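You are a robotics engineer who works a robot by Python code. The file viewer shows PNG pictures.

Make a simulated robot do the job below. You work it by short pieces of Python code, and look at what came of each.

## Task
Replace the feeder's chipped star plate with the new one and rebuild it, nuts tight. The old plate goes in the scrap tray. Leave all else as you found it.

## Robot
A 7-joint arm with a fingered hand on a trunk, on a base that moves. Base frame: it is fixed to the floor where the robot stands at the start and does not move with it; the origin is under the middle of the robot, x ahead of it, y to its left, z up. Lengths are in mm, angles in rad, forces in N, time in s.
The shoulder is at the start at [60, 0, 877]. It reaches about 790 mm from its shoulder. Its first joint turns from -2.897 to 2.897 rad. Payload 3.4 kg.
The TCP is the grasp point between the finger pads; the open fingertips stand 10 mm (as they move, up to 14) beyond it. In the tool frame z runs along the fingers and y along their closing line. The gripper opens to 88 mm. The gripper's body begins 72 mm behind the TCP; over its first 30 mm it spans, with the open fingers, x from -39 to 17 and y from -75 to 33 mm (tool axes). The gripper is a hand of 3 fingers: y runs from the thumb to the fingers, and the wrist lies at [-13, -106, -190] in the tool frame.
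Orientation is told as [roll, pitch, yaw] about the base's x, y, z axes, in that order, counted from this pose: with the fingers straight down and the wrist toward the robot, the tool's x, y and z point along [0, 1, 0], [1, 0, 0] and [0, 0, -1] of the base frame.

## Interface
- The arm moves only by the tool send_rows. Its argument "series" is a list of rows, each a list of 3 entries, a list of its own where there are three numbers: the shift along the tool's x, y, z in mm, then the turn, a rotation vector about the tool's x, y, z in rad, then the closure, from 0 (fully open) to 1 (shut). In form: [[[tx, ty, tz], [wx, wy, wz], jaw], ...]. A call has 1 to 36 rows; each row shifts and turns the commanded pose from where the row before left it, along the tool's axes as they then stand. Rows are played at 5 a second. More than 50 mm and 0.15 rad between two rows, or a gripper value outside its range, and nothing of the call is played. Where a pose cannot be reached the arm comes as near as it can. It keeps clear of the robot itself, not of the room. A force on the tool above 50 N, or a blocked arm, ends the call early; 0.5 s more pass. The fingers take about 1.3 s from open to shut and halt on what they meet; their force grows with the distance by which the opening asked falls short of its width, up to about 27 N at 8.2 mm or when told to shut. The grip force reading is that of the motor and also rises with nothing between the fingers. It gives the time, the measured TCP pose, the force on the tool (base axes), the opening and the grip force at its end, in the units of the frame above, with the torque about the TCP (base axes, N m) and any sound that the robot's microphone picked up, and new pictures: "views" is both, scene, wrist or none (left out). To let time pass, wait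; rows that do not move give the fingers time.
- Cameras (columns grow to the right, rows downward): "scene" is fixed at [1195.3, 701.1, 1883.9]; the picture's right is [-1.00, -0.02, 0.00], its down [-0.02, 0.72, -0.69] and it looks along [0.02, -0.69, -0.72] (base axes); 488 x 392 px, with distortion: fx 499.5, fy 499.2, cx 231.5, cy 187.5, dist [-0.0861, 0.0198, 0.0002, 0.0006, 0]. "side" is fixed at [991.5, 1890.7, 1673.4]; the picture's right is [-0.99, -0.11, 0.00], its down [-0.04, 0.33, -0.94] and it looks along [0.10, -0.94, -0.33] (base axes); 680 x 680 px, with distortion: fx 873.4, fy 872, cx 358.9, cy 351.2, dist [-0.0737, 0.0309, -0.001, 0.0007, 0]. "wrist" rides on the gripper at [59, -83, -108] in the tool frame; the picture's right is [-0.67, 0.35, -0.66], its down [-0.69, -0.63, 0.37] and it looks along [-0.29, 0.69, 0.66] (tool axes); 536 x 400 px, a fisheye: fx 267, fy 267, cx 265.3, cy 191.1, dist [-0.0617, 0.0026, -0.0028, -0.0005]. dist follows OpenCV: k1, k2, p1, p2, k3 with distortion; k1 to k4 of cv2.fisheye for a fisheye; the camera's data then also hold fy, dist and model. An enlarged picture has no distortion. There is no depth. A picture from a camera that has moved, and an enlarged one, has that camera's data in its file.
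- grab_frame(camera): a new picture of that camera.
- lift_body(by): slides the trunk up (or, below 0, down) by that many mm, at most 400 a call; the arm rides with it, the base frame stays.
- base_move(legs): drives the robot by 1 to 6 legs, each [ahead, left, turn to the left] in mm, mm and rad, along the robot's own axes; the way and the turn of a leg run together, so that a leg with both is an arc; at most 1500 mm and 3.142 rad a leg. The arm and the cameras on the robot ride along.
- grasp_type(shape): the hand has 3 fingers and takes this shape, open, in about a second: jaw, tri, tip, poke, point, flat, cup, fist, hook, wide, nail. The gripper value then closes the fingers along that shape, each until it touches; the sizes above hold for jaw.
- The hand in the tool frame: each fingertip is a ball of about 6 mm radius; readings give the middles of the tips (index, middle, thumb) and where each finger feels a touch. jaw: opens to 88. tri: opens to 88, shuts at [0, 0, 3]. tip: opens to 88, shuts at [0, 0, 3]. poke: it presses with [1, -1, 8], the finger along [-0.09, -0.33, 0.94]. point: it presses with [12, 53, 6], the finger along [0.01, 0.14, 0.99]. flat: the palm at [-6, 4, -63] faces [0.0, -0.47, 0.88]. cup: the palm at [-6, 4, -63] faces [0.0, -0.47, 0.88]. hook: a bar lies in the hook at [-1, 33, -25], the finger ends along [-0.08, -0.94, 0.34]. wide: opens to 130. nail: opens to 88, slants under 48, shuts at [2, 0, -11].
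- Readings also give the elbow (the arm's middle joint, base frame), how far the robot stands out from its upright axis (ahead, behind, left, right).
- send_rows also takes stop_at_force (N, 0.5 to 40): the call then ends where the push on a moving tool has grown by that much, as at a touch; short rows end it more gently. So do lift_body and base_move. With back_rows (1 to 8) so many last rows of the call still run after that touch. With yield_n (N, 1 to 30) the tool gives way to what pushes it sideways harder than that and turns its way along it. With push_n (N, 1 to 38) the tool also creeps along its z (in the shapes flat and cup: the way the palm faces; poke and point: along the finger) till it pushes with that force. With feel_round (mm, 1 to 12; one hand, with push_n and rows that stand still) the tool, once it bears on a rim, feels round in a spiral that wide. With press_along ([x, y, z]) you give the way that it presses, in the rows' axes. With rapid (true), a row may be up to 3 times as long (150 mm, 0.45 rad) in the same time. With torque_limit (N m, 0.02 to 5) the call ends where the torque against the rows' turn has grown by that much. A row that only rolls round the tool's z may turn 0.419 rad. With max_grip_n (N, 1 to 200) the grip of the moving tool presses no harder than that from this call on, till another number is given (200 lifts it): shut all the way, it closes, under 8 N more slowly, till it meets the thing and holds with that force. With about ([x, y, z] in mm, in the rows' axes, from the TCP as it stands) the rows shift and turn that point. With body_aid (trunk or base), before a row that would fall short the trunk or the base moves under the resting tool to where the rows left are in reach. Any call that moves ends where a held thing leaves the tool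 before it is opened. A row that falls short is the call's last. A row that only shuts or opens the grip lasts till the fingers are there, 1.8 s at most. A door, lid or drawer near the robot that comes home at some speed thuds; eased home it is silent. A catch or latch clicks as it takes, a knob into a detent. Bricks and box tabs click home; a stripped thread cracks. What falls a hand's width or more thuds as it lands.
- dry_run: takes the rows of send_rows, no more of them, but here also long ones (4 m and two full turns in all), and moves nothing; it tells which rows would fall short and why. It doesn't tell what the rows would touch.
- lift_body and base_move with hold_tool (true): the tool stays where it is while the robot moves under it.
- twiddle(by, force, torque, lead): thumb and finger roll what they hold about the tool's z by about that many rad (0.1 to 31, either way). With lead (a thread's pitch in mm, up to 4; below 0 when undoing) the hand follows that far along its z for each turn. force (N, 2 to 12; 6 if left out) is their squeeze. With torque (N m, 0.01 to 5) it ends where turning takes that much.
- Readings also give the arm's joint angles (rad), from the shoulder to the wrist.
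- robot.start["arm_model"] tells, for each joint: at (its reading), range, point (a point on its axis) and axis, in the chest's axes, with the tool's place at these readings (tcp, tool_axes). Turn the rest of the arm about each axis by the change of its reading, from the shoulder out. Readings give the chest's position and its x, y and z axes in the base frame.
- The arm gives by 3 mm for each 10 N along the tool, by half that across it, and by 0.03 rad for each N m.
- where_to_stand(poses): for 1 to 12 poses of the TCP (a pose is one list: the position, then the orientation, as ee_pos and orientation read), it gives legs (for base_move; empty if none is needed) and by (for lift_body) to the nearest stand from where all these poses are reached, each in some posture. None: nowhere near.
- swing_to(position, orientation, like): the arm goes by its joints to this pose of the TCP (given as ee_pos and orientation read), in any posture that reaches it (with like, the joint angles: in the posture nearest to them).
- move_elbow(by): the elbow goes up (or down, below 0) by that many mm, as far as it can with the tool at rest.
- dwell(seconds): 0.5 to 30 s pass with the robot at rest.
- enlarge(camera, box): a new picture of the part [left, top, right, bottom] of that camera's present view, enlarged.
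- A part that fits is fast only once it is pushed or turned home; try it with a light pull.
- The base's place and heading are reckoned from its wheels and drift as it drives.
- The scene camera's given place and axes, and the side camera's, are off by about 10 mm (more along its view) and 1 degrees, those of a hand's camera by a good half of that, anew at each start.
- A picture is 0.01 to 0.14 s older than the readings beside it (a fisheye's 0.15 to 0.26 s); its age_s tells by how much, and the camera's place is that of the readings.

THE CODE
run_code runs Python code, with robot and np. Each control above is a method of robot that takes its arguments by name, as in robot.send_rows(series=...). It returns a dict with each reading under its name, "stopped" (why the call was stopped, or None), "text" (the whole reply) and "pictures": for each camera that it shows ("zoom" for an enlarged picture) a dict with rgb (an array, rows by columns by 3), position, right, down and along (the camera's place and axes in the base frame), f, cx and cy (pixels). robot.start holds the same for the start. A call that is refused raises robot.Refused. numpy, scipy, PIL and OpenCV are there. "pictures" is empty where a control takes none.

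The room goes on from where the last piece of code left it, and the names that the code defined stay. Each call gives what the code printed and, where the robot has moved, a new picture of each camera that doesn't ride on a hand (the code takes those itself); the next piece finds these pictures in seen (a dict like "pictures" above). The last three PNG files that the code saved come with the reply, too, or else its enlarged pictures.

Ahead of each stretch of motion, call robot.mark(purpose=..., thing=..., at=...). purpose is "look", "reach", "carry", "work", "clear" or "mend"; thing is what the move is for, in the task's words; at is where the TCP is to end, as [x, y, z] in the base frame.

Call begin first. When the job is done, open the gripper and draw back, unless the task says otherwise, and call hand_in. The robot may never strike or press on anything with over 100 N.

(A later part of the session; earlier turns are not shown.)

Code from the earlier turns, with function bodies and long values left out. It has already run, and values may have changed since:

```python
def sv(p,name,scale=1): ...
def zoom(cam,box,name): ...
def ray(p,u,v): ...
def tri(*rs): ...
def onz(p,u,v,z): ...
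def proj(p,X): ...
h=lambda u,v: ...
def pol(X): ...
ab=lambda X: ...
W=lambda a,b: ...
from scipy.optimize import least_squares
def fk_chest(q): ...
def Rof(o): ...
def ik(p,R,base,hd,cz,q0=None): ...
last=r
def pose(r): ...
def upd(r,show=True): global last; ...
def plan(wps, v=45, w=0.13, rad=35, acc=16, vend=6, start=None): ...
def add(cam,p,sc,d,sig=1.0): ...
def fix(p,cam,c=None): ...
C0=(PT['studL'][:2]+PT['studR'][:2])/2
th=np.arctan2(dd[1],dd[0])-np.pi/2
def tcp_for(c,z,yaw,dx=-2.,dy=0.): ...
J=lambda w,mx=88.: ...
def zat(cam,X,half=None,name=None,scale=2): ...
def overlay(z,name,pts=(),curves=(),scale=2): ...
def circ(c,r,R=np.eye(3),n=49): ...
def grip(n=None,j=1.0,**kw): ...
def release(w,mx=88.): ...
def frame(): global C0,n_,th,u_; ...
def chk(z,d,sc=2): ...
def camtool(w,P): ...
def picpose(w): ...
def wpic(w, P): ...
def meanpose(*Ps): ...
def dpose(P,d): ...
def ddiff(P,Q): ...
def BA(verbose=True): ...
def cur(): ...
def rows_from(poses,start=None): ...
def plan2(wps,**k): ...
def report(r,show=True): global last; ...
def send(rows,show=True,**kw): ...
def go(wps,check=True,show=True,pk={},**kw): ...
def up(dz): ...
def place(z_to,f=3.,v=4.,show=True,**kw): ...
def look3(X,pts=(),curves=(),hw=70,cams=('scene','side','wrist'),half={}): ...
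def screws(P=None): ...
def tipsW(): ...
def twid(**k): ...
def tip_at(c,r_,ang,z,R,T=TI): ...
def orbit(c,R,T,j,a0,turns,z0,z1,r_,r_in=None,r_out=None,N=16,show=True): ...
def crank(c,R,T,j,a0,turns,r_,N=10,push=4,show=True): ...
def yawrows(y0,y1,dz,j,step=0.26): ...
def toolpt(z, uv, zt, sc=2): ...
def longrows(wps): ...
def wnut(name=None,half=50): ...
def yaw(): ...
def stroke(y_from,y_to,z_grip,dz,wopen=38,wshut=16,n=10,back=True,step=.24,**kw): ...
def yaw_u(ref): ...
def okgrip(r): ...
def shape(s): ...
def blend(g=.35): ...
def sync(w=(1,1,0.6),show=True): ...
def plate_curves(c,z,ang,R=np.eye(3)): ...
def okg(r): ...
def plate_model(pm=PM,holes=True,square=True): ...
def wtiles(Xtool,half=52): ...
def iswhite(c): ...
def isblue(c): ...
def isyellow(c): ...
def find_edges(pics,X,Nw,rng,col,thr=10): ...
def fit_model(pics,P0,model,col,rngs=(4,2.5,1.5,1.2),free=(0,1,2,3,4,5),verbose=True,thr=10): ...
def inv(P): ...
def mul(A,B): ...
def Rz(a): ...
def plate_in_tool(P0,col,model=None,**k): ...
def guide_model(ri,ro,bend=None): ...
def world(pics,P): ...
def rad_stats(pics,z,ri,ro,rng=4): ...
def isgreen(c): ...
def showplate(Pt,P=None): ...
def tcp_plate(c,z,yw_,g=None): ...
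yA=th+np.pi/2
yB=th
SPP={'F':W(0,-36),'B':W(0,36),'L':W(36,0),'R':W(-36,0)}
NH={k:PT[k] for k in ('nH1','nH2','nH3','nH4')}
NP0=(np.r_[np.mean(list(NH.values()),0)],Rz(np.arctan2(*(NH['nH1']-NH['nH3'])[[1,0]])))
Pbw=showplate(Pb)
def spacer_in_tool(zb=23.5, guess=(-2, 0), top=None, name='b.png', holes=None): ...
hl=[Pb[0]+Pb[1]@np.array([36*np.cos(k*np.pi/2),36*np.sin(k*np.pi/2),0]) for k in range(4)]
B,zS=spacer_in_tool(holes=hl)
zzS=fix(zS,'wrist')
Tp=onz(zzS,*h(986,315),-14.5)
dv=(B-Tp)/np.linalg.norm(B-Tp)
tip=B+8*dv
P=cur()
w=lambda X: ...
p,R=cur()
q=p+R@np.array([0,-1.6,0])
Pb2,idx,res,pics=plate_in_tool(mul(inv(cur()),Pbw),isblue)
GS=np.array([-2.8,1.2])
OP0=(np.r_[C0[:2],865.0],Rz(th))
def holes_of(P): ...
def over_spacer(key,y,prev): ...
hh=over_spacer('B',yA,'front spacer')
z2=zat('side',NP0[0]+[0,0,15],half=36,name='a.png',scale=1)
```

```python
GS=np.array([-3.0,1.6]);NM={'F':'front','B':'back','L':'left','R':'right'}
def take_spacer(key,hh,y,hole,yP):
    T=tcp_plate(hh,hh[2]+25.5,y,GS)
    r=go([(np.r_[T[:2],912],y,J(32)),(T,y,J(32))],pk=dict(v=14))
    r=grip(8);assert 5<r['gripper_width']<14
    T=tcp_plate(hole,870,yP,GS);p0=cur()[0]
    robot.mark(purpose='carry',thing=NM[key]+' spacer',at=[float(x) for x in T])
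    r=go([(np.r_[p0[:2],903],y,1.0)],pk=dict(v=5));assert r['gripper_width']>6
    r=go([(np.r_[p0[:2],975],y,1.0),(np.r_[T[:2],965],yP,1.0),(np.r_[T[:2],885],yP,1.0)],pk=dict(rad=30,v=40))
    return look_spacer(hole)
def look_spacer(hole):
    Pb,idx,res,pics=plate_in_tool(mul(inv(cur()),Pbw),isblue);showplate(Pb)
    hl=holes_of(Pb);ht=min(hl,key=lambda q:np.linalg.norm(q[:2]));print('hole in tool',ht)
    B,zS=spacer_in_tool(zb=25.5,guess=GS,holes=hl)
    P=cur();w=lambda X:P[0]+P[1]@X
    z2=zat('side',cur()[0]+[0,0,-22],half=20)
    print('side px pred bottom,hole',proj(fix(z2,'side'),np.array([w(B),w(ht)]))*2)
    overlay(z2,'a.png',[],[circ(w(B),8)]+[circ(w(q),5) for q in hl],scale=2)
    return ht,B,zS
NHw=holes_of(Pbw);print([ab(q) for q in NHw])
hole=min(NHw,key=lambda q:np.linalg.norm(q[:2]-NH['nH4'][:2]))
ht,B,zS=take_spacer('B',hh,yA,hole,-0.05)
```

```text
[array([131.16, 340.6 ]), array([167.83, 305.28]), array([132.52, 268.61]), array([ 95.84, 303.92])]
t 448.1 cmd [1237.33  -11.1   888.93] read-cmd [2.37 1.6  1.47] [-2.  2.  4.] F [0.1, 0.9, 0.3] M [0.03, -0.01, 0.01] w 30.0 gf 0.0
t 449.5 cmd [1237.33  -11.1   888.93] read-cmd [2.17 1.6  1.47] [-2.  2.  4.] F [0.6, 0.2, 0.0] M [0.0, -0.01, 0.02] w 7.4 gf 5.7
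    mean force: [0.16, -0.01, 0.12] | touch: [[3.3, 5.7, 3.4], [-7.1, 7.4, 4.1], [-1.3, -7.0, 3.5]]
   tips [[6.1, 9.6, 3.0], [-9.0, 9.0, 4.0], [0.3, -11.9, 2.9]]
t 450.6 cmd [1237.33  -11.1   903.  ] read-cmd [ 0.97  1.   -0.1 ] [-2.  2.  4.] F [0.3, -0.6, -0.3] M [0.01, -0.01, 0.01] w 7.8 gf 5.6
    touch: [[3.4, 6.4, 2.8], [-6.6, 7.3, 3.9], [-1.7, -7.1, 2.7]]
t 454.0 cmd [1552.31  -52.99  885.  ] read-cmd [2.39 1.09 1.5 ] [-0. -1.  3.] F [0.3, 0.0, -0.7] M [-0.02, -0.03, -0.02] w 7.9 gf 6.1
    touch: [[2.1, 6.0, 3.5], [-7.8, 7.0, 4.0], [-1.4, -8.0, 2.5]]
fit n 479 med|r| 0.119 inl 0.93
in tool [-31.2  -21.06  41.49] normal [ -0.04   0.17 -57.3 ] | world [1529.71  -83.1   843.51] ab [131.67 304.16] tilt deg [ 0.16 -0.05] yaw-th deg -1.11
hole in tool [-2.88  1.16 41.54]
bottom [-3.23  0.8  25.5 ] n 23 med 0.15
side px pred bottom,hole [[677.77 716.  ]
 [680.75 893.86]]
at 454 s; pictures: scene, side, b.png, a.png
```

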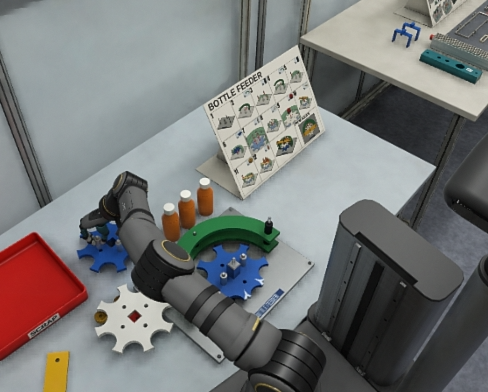

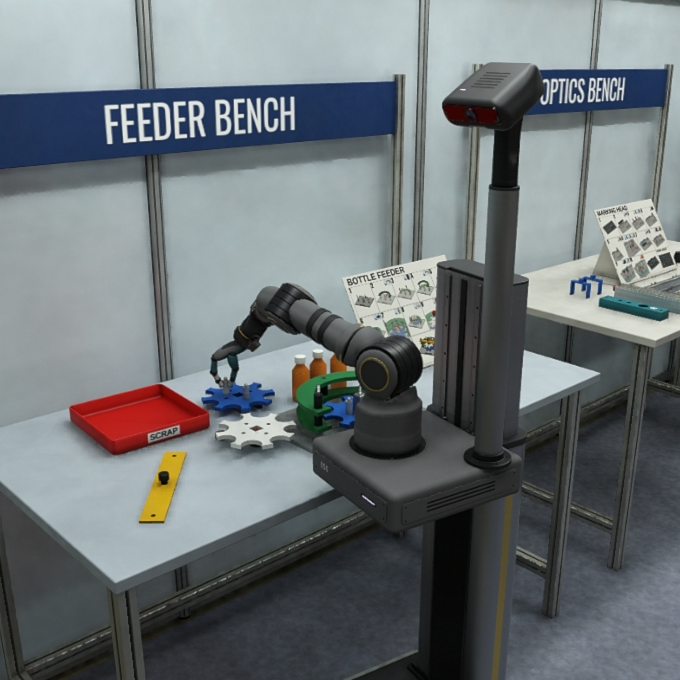

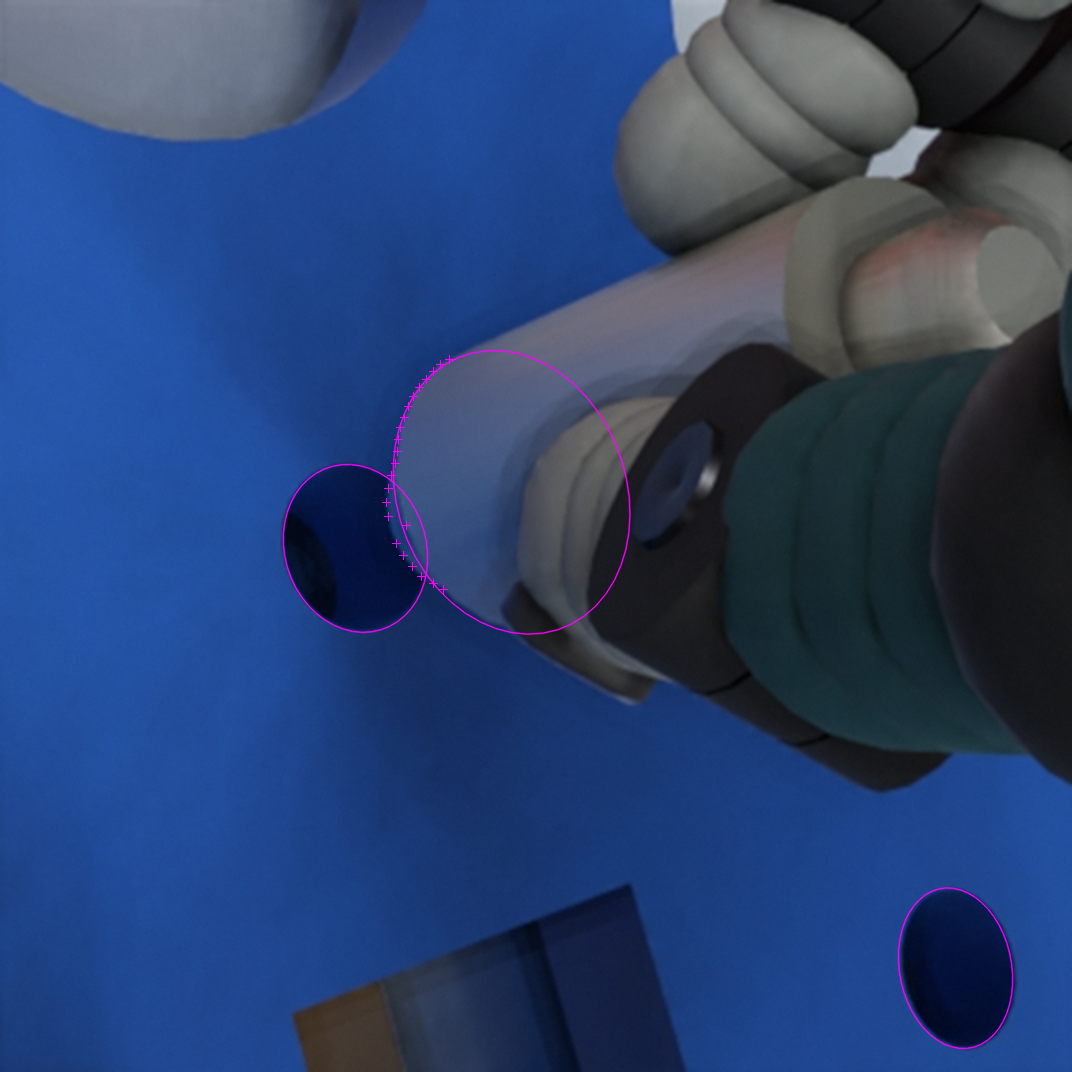

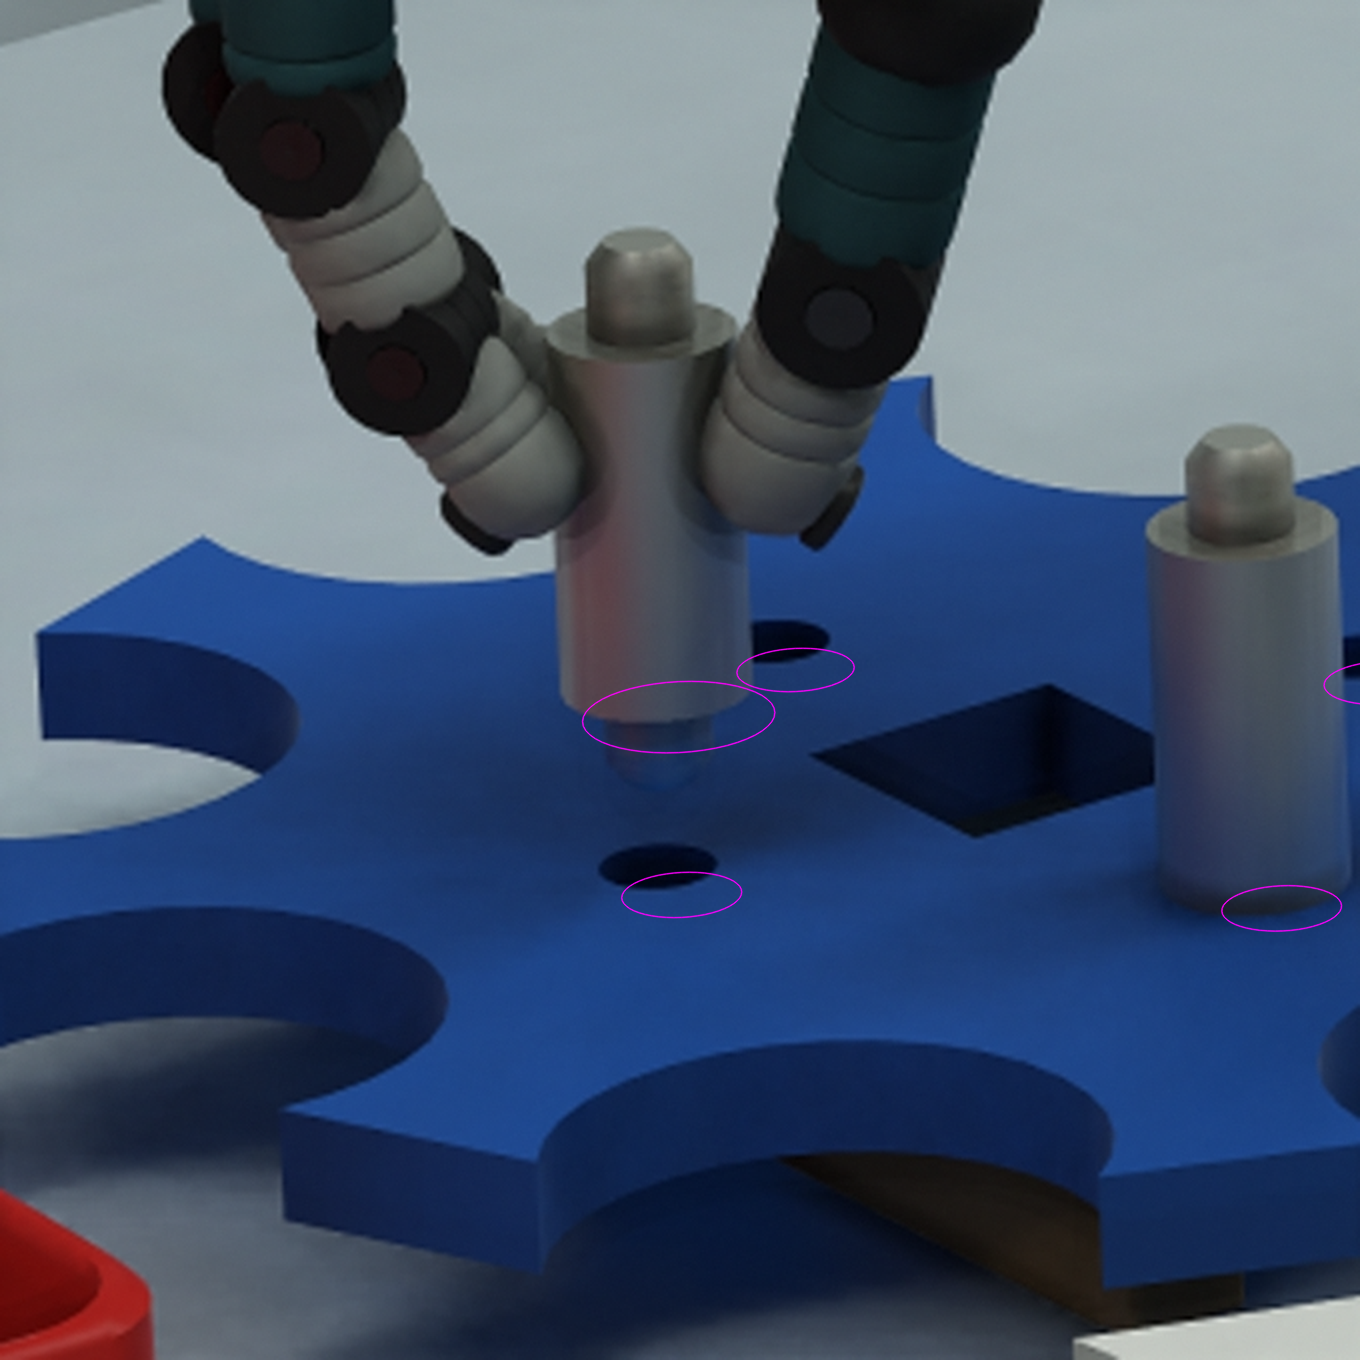

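```python
def seat_spacer(ht,B,extra=(0,0)):
    p,R=cur();d=np.r_[(ht-B)[:2]+np.array(extra),0];q=p+R@d;zt=p[2]-(ht[2]-B[2])
    zs=np.linspace(p[2],zt,6)[1:]
    r=send(rows_from([(np.r_[q[:2],z_],R,1.0) for z_ in zs]),stop_at_force=2)
    z2=zat('side',cur()[0]+[0,0,-12],half=24,name='a.png',scale=1)
    Pb2,idx,res,pics=plate_in_tool(mul(inv(cur()),Pbw),isblue);showplate(Pb2)
    print('hole in tool',min(holes_of(Pb2),key=lambda q:np.linalg.norm(q[:2])))
seat_spacer(ht,B)
```

```text
t 455.3 cmd [1552.68  -52.66  868.96] read-cmd [0.82 1.06 1.14] [-0. -1.  3.] F [1.8, -0.7, 1.9] M [0.0, -0.02, 0.0] w 8.1 gf 7.0
    touch: [[2.2, 6.2, 2.7], [-8.5, 6.9, 3.7], [-1.1, -6.5, 2.3]]
fit n 409 med|r| 0.111 inl 0.95
in tool [-31.98 -20.86  26.8 ] normal [  0.02   0.14 -57.3 ] | world [1530.24  -83.56  842.16] ab [131.66 304.86] tilt deg [0.14 0.01] yaw-th deg -1.09
hole in tool [-3.65  1.35 26.86]
at 455 s; pictures: scene, side, a.png
```

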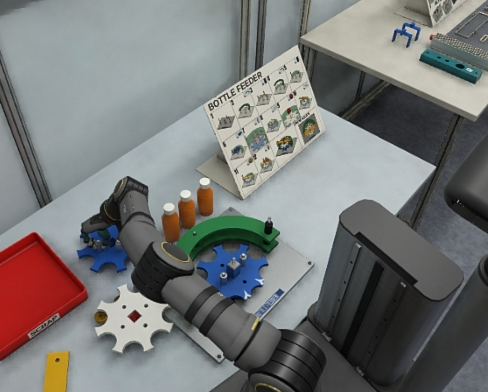

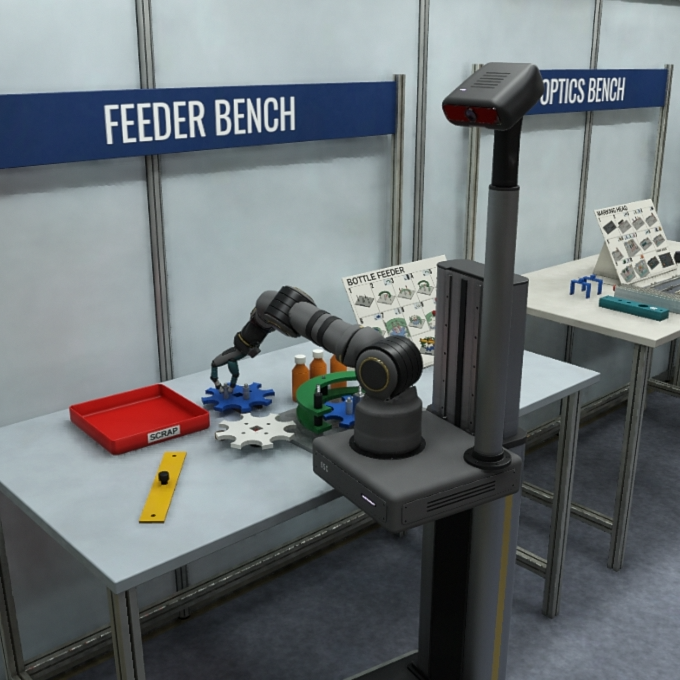

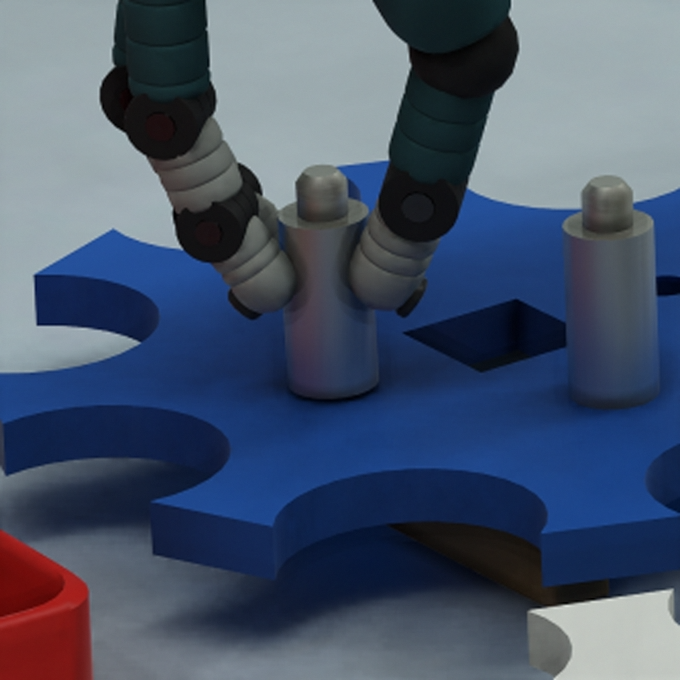

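```python
OP0=(np.r_[C0[:2],863.5],Rz(th))
hh=over_spacer('L',yB,'back spacer');print(hh,ab(hh),last['joint angles'])
z2=zat('side',NP0[0]+[0,0,15],half=36,name='a.png',scale=1)
```

```text
t 459.9 cmd [1235.63   41.78  928.  ] read-cmd [-0.73 -0.38  0.8 ] [-4. -0.  5.] F [-0.2, 0.0, 0.3] M [0.0, 0.0, 0.03] w 30.7 gf 0.1
fit n 292 med|r| 0.105 inl 0.93
in tool [-39.81   2.86  67.08] normal [ -0.05   0.16 -57.3 ] | world [1212.31    9.4   860.92] ab [-0.81  1.26] tilt deg [ 0.09 -0.14] yaw-th deg 0.69
[1235.05   37.3   860.96] [35.19  0.83] [0.777, 0.473, -1.415, 2.477, -1.48, -0.838, 1.077]
at 460 s; pictures: scene, side, b.png, a.png
```

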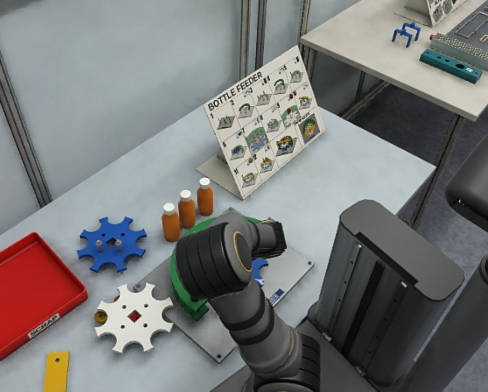

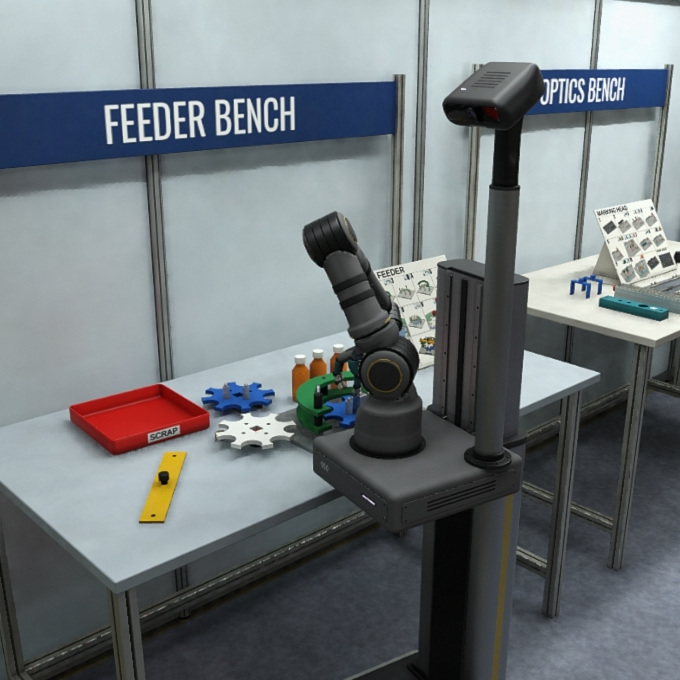

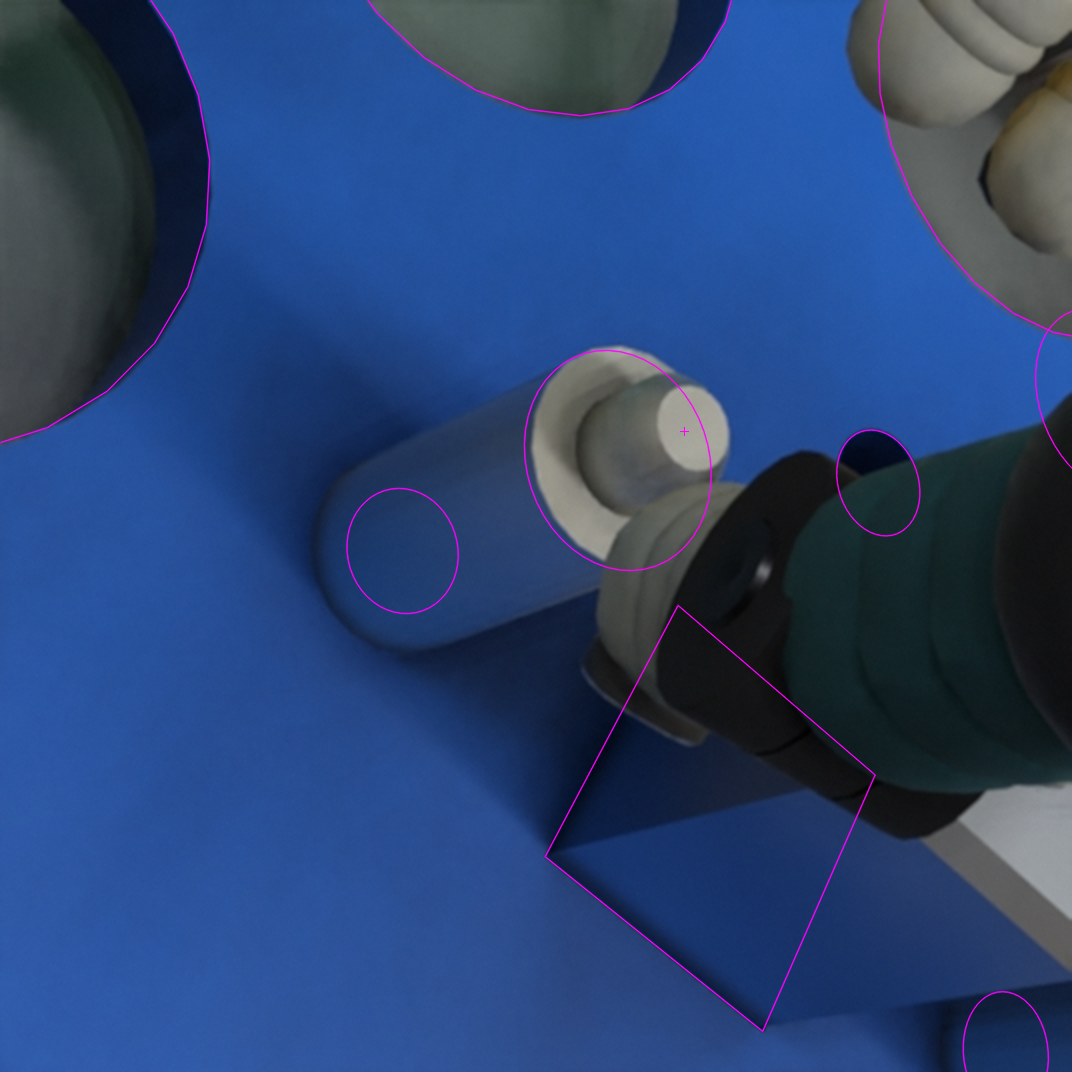

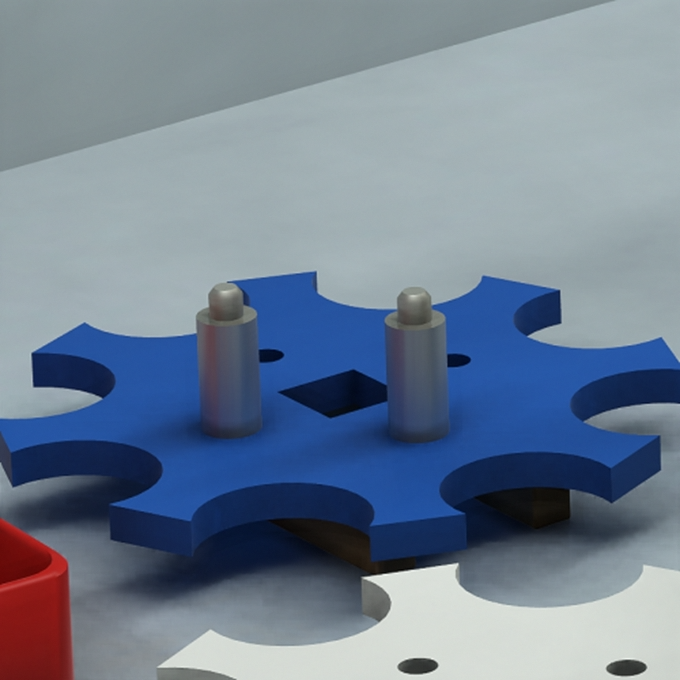

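```python
hole=min(NHw,key=lambda q:np.linalg.norm(q[:2]-NH['nH1'][:2]))
ht,B,zS=take_spacer('L',hh,yB,hole,-0.38);print(last['joint angles'])
```

```text
t 461.0 cmd [1235.75   40.63  886.46] read-cmd [ 0.15 -0.13  0.14] [-3. -0.  5.] F [-0.6, 0.4, -0.3] M [0.01, 0.02, 0.04] w 30.7 gf 0.0
t 462.7 cmd [1235.75   40.63  886.46] read-cmd [ 0.35  0.27 -0.26] [-2. -1.  5.] F [0.3, -0.2, -0.7] M [0.01, -0.02, 0.01] w 9.3 gf 4.9
    mean force: [-0.13, -0.01, 0.09] | touch: [[1.9, 5.8, 3.1], [-8.2, 7.7, 3.1], [-1.6, -7.3, 2.0]]
   tips [[5.0, 9.0, 3.4], [-9.9, 12.1, 4.3], [0.3, -11.8, 2.1]]
t 463.9 cmd [1235.75   40.63  903.  ] read-cmd [-0.25  0.37 -0.7 ] [-4.  0.  5.] F [-0.2, -0.1, 0.2] M [-0.01, -0.02, 0.01] w 8.9 gf 5.7
    touch: [[2.1, 6.3, 3.4], [-7.9, 8.3, 3.0], [-1.7, -6.6, 2.2]]
t 467.5 cmd [1556.97 -103.47  885.  ] read-cmd [0.33 1.47 0.2 ] [0. 1. 1.] F [0.4, 0.0, -0.2] M [-0.02, -0.02, -0.02] w 8.9 gf 6.2
    touch: [[0.6, 5.3, 3.7], [-7.8, 8.8, 3.2], [-2.3, -6.8, 2.6]]
fit n 507 med|r| 0.105 inl 0.92
in tool [  9.21 -31.89  39.49] normal [  0.03   0.03 -57.3 ] | world [1530.78  -83.09  845.51] ab [132.36 304.97] tilt deg [0.04 0.02] yaw-th deg -1.03
hole in tool [-2.58  2.13 39.5 ]
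bottom [-3.11  4.55 25.5 ] n 20 med 0.3
side px pred bottom,hole [[664.95 695.32]
 [691.07 853.78]]
[1.22, 1.318, -0.909, 0.88, -1.606, -0.899, 2.004]
at 467 s; pictures: scene, side, b.png, a.png
```

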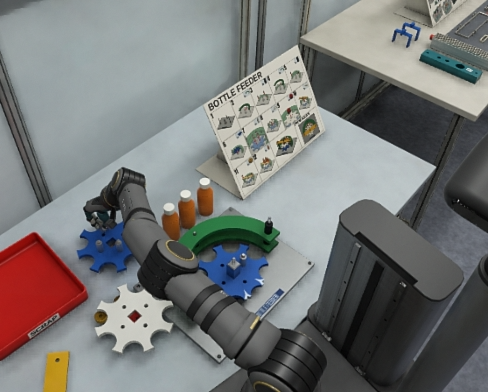

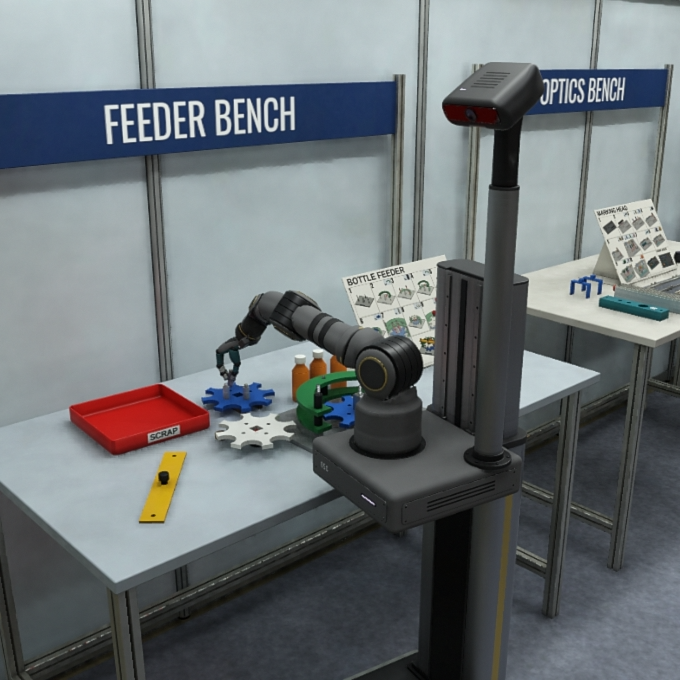

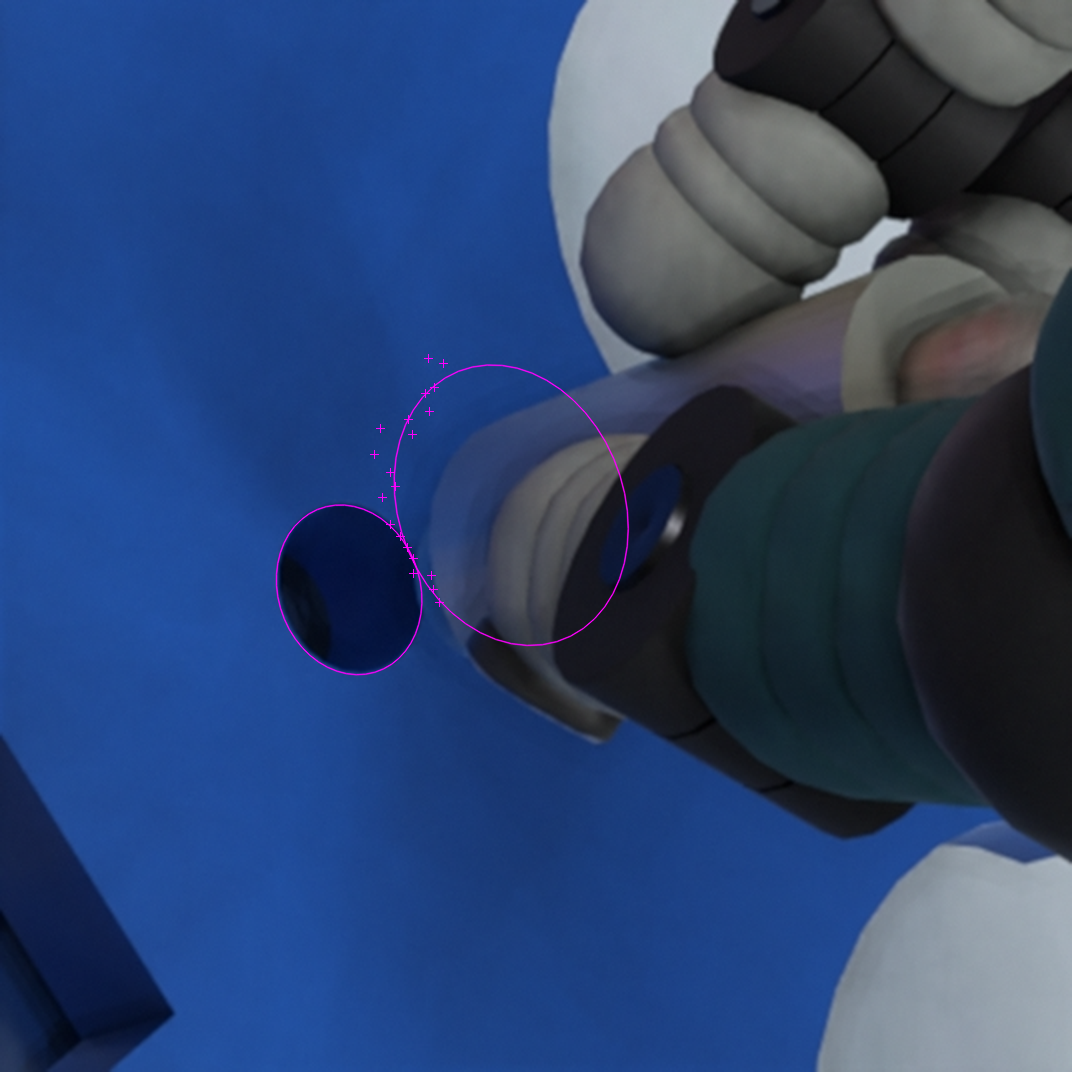

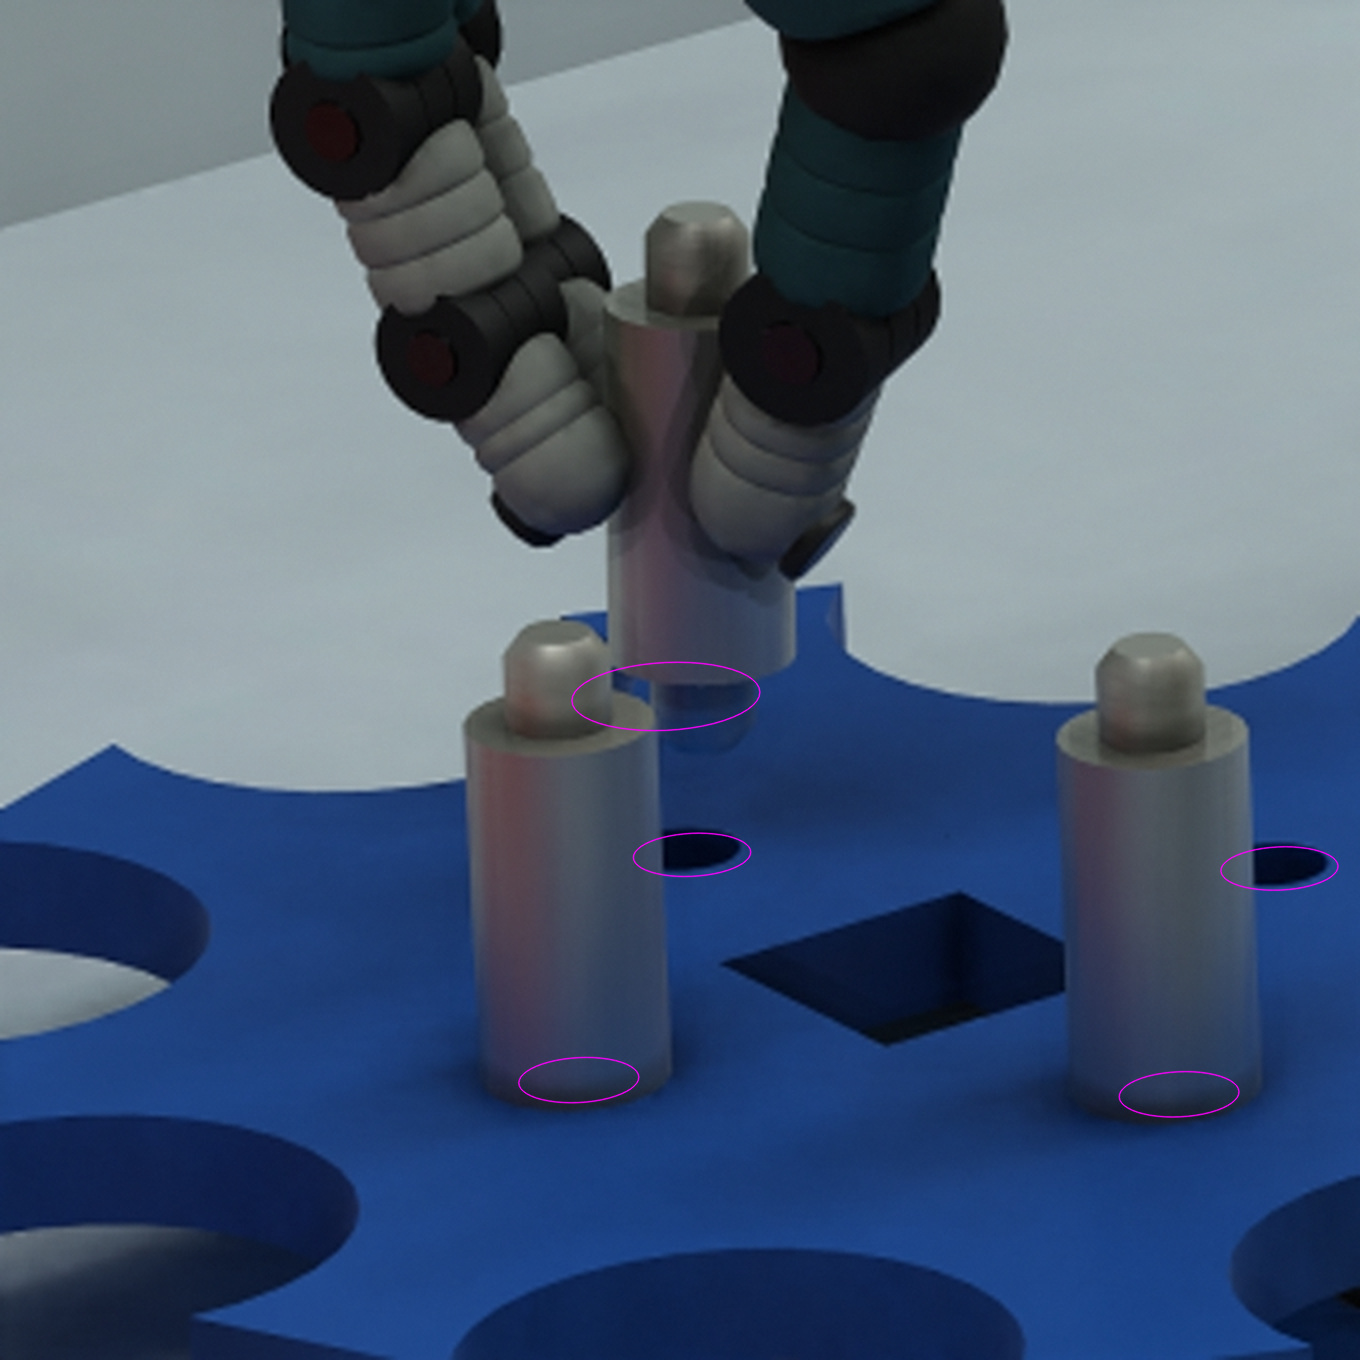

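```python
zzS=fix(zS,'wrist');z2=zat('side',cur()[0]+[0,0,-22],half=20);zz2=fix(z2,'side')
def solveB(wpx,spx,off,ht):
    P=cur();w=lambda X:P[0]+P[1]@X
    f=lambda B:np.r_[(proj(zzS,B)[0]-np.array(h(*wpx)))/9,(proj(zz2,w(B))[0]-np.array(h(spx[0]-off[0],spx[1]-off[1])))/6]
    s=least_squares(f,[-3,1,25.5]);print(s.x,s.fun);return s.x
B0=solveB((548,555),(701,650),(-9,-4),ht)
B,zS=spacer_in_tool(zb=B0[2],guess=B0[:2],holes=[ht])
print(ht-B)
```

```text
[-4.72  0.78 21.47] [ 0.01 -0.03  0.04  0.01]
bottom [-4.97  0.61 21.47] n 22 med 0.04
[ 2.39  1.52 18.03]
at 467 s; pictures: b.png
```

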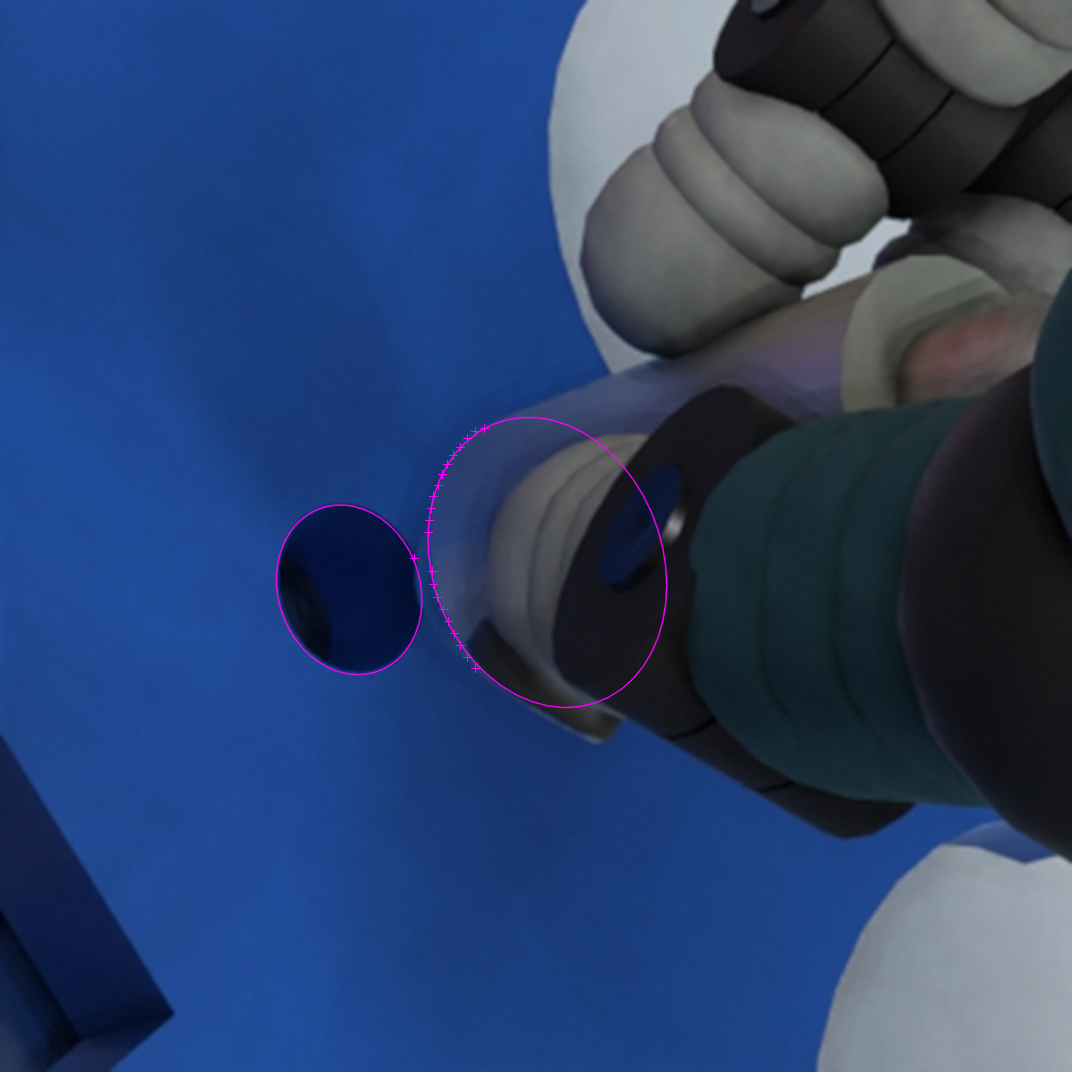

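```python
p,R=cur();d=np.r_[(ht-B)[:2],0];q=p+R@d;zt=p[2]-(ht[2]-B[2])
r=send(rows_from([(np.r_[q[:2],z_],R,1.0) for z_ in (p[2]-1.5,p[2]-5,p[2]-8.5,p[2]-12,p[2]-15,zt)]),stop_at_force=2)
z2=zat('side',cur()[0]+[0,0,-12],half=24,name='a.png',scale=1)
Pb2,idx,res,pics=plate_in_tool(mul(inv(cur()),Pbw),isblue);showplate(Pb2)
print('hole in tool',min(holes_of(Pb2),key=lambda q:np.linalg.norm(q[:2])))
```

```text
t 470.2 cmd [1559.27 -101.81  867.2 ] read-cmd [0.93 0.81 0.  ] [0. 1. 1.] F [0.9, -0.5, -0.1] M [-0.04, -0.04, 0.0] w 9.0 gf 6.2
    touch: [[1.0, 5.6, 3.2], [-7.6, 7.7, 2.8], [-1.7, -5.7, 1.8]] | stopped in row 6: the force on the tool changed by as much as was asked; the commanded pose now lies on the row's line, as far along as the tool got
fit n 427 med|r| 0.1 inl 0.93
in tool [  7.18 -32.88  21.91] normal [ -0.     0.08 -57.3 ] | world [1531.4   -82.95  845.29] ab [132.87 305.36] tilt deg [ 0.08 -0.03] yaw-th deg -1.05
hole in tool [-4.63  1.13 21.96]
at 470 s; pictures: scene, side, a.png
```

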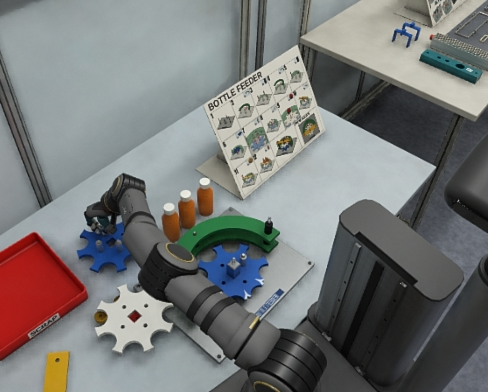

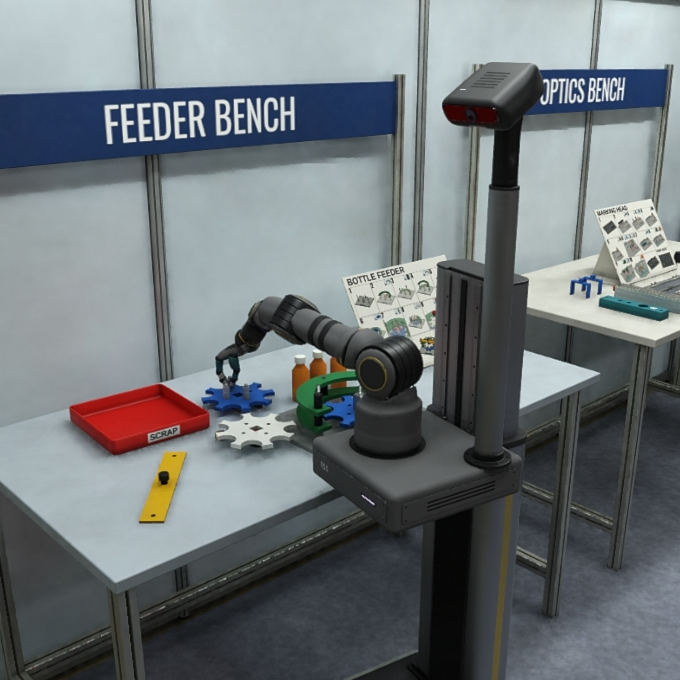

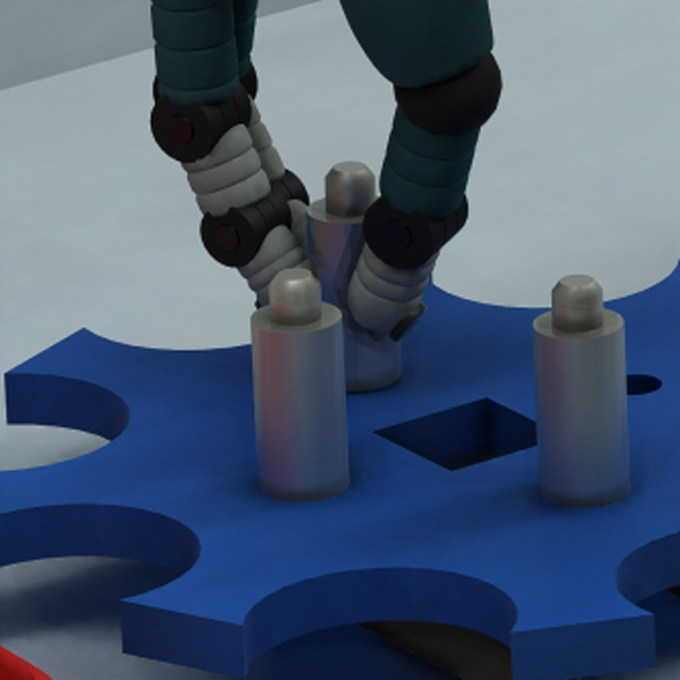

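```python
hh=over_spacer('R',yB,'left spacer');print(hh,ab(hh),last['joint angles'])
z2=zat('side',NP0[0]+[0,0,15],half=36,name='a.png',scale=1)
```

```text
t 476.1 cmd [1189.48  -13.48  928.  ] read-cmd [ 0.52 -0.02  0.6 ] [-5. -1.  6.] F [-0.4, 0.1, -0.7] M [0.0, -0.03, -0.04] w 31.0 gf 0.0
fit n 480 med|r| 0.118 inl 0.93
in tool [32.22  3.05 65.66] normal [ -0.08   0.13 -57.3 ] | world [1212.48    9.3   862.34] ab [-0.78  1.45] tilt deg [ 0.05 -0.14] yaw-th deg 0.73
[1189.75  -18.62  862.29] [-36.77   1.91] [1.203, 0.583, -1.206, 2.262, -1.548, -0.986, 1.058]
at 476 s; pictures: scene, side, b.png, a.png
```

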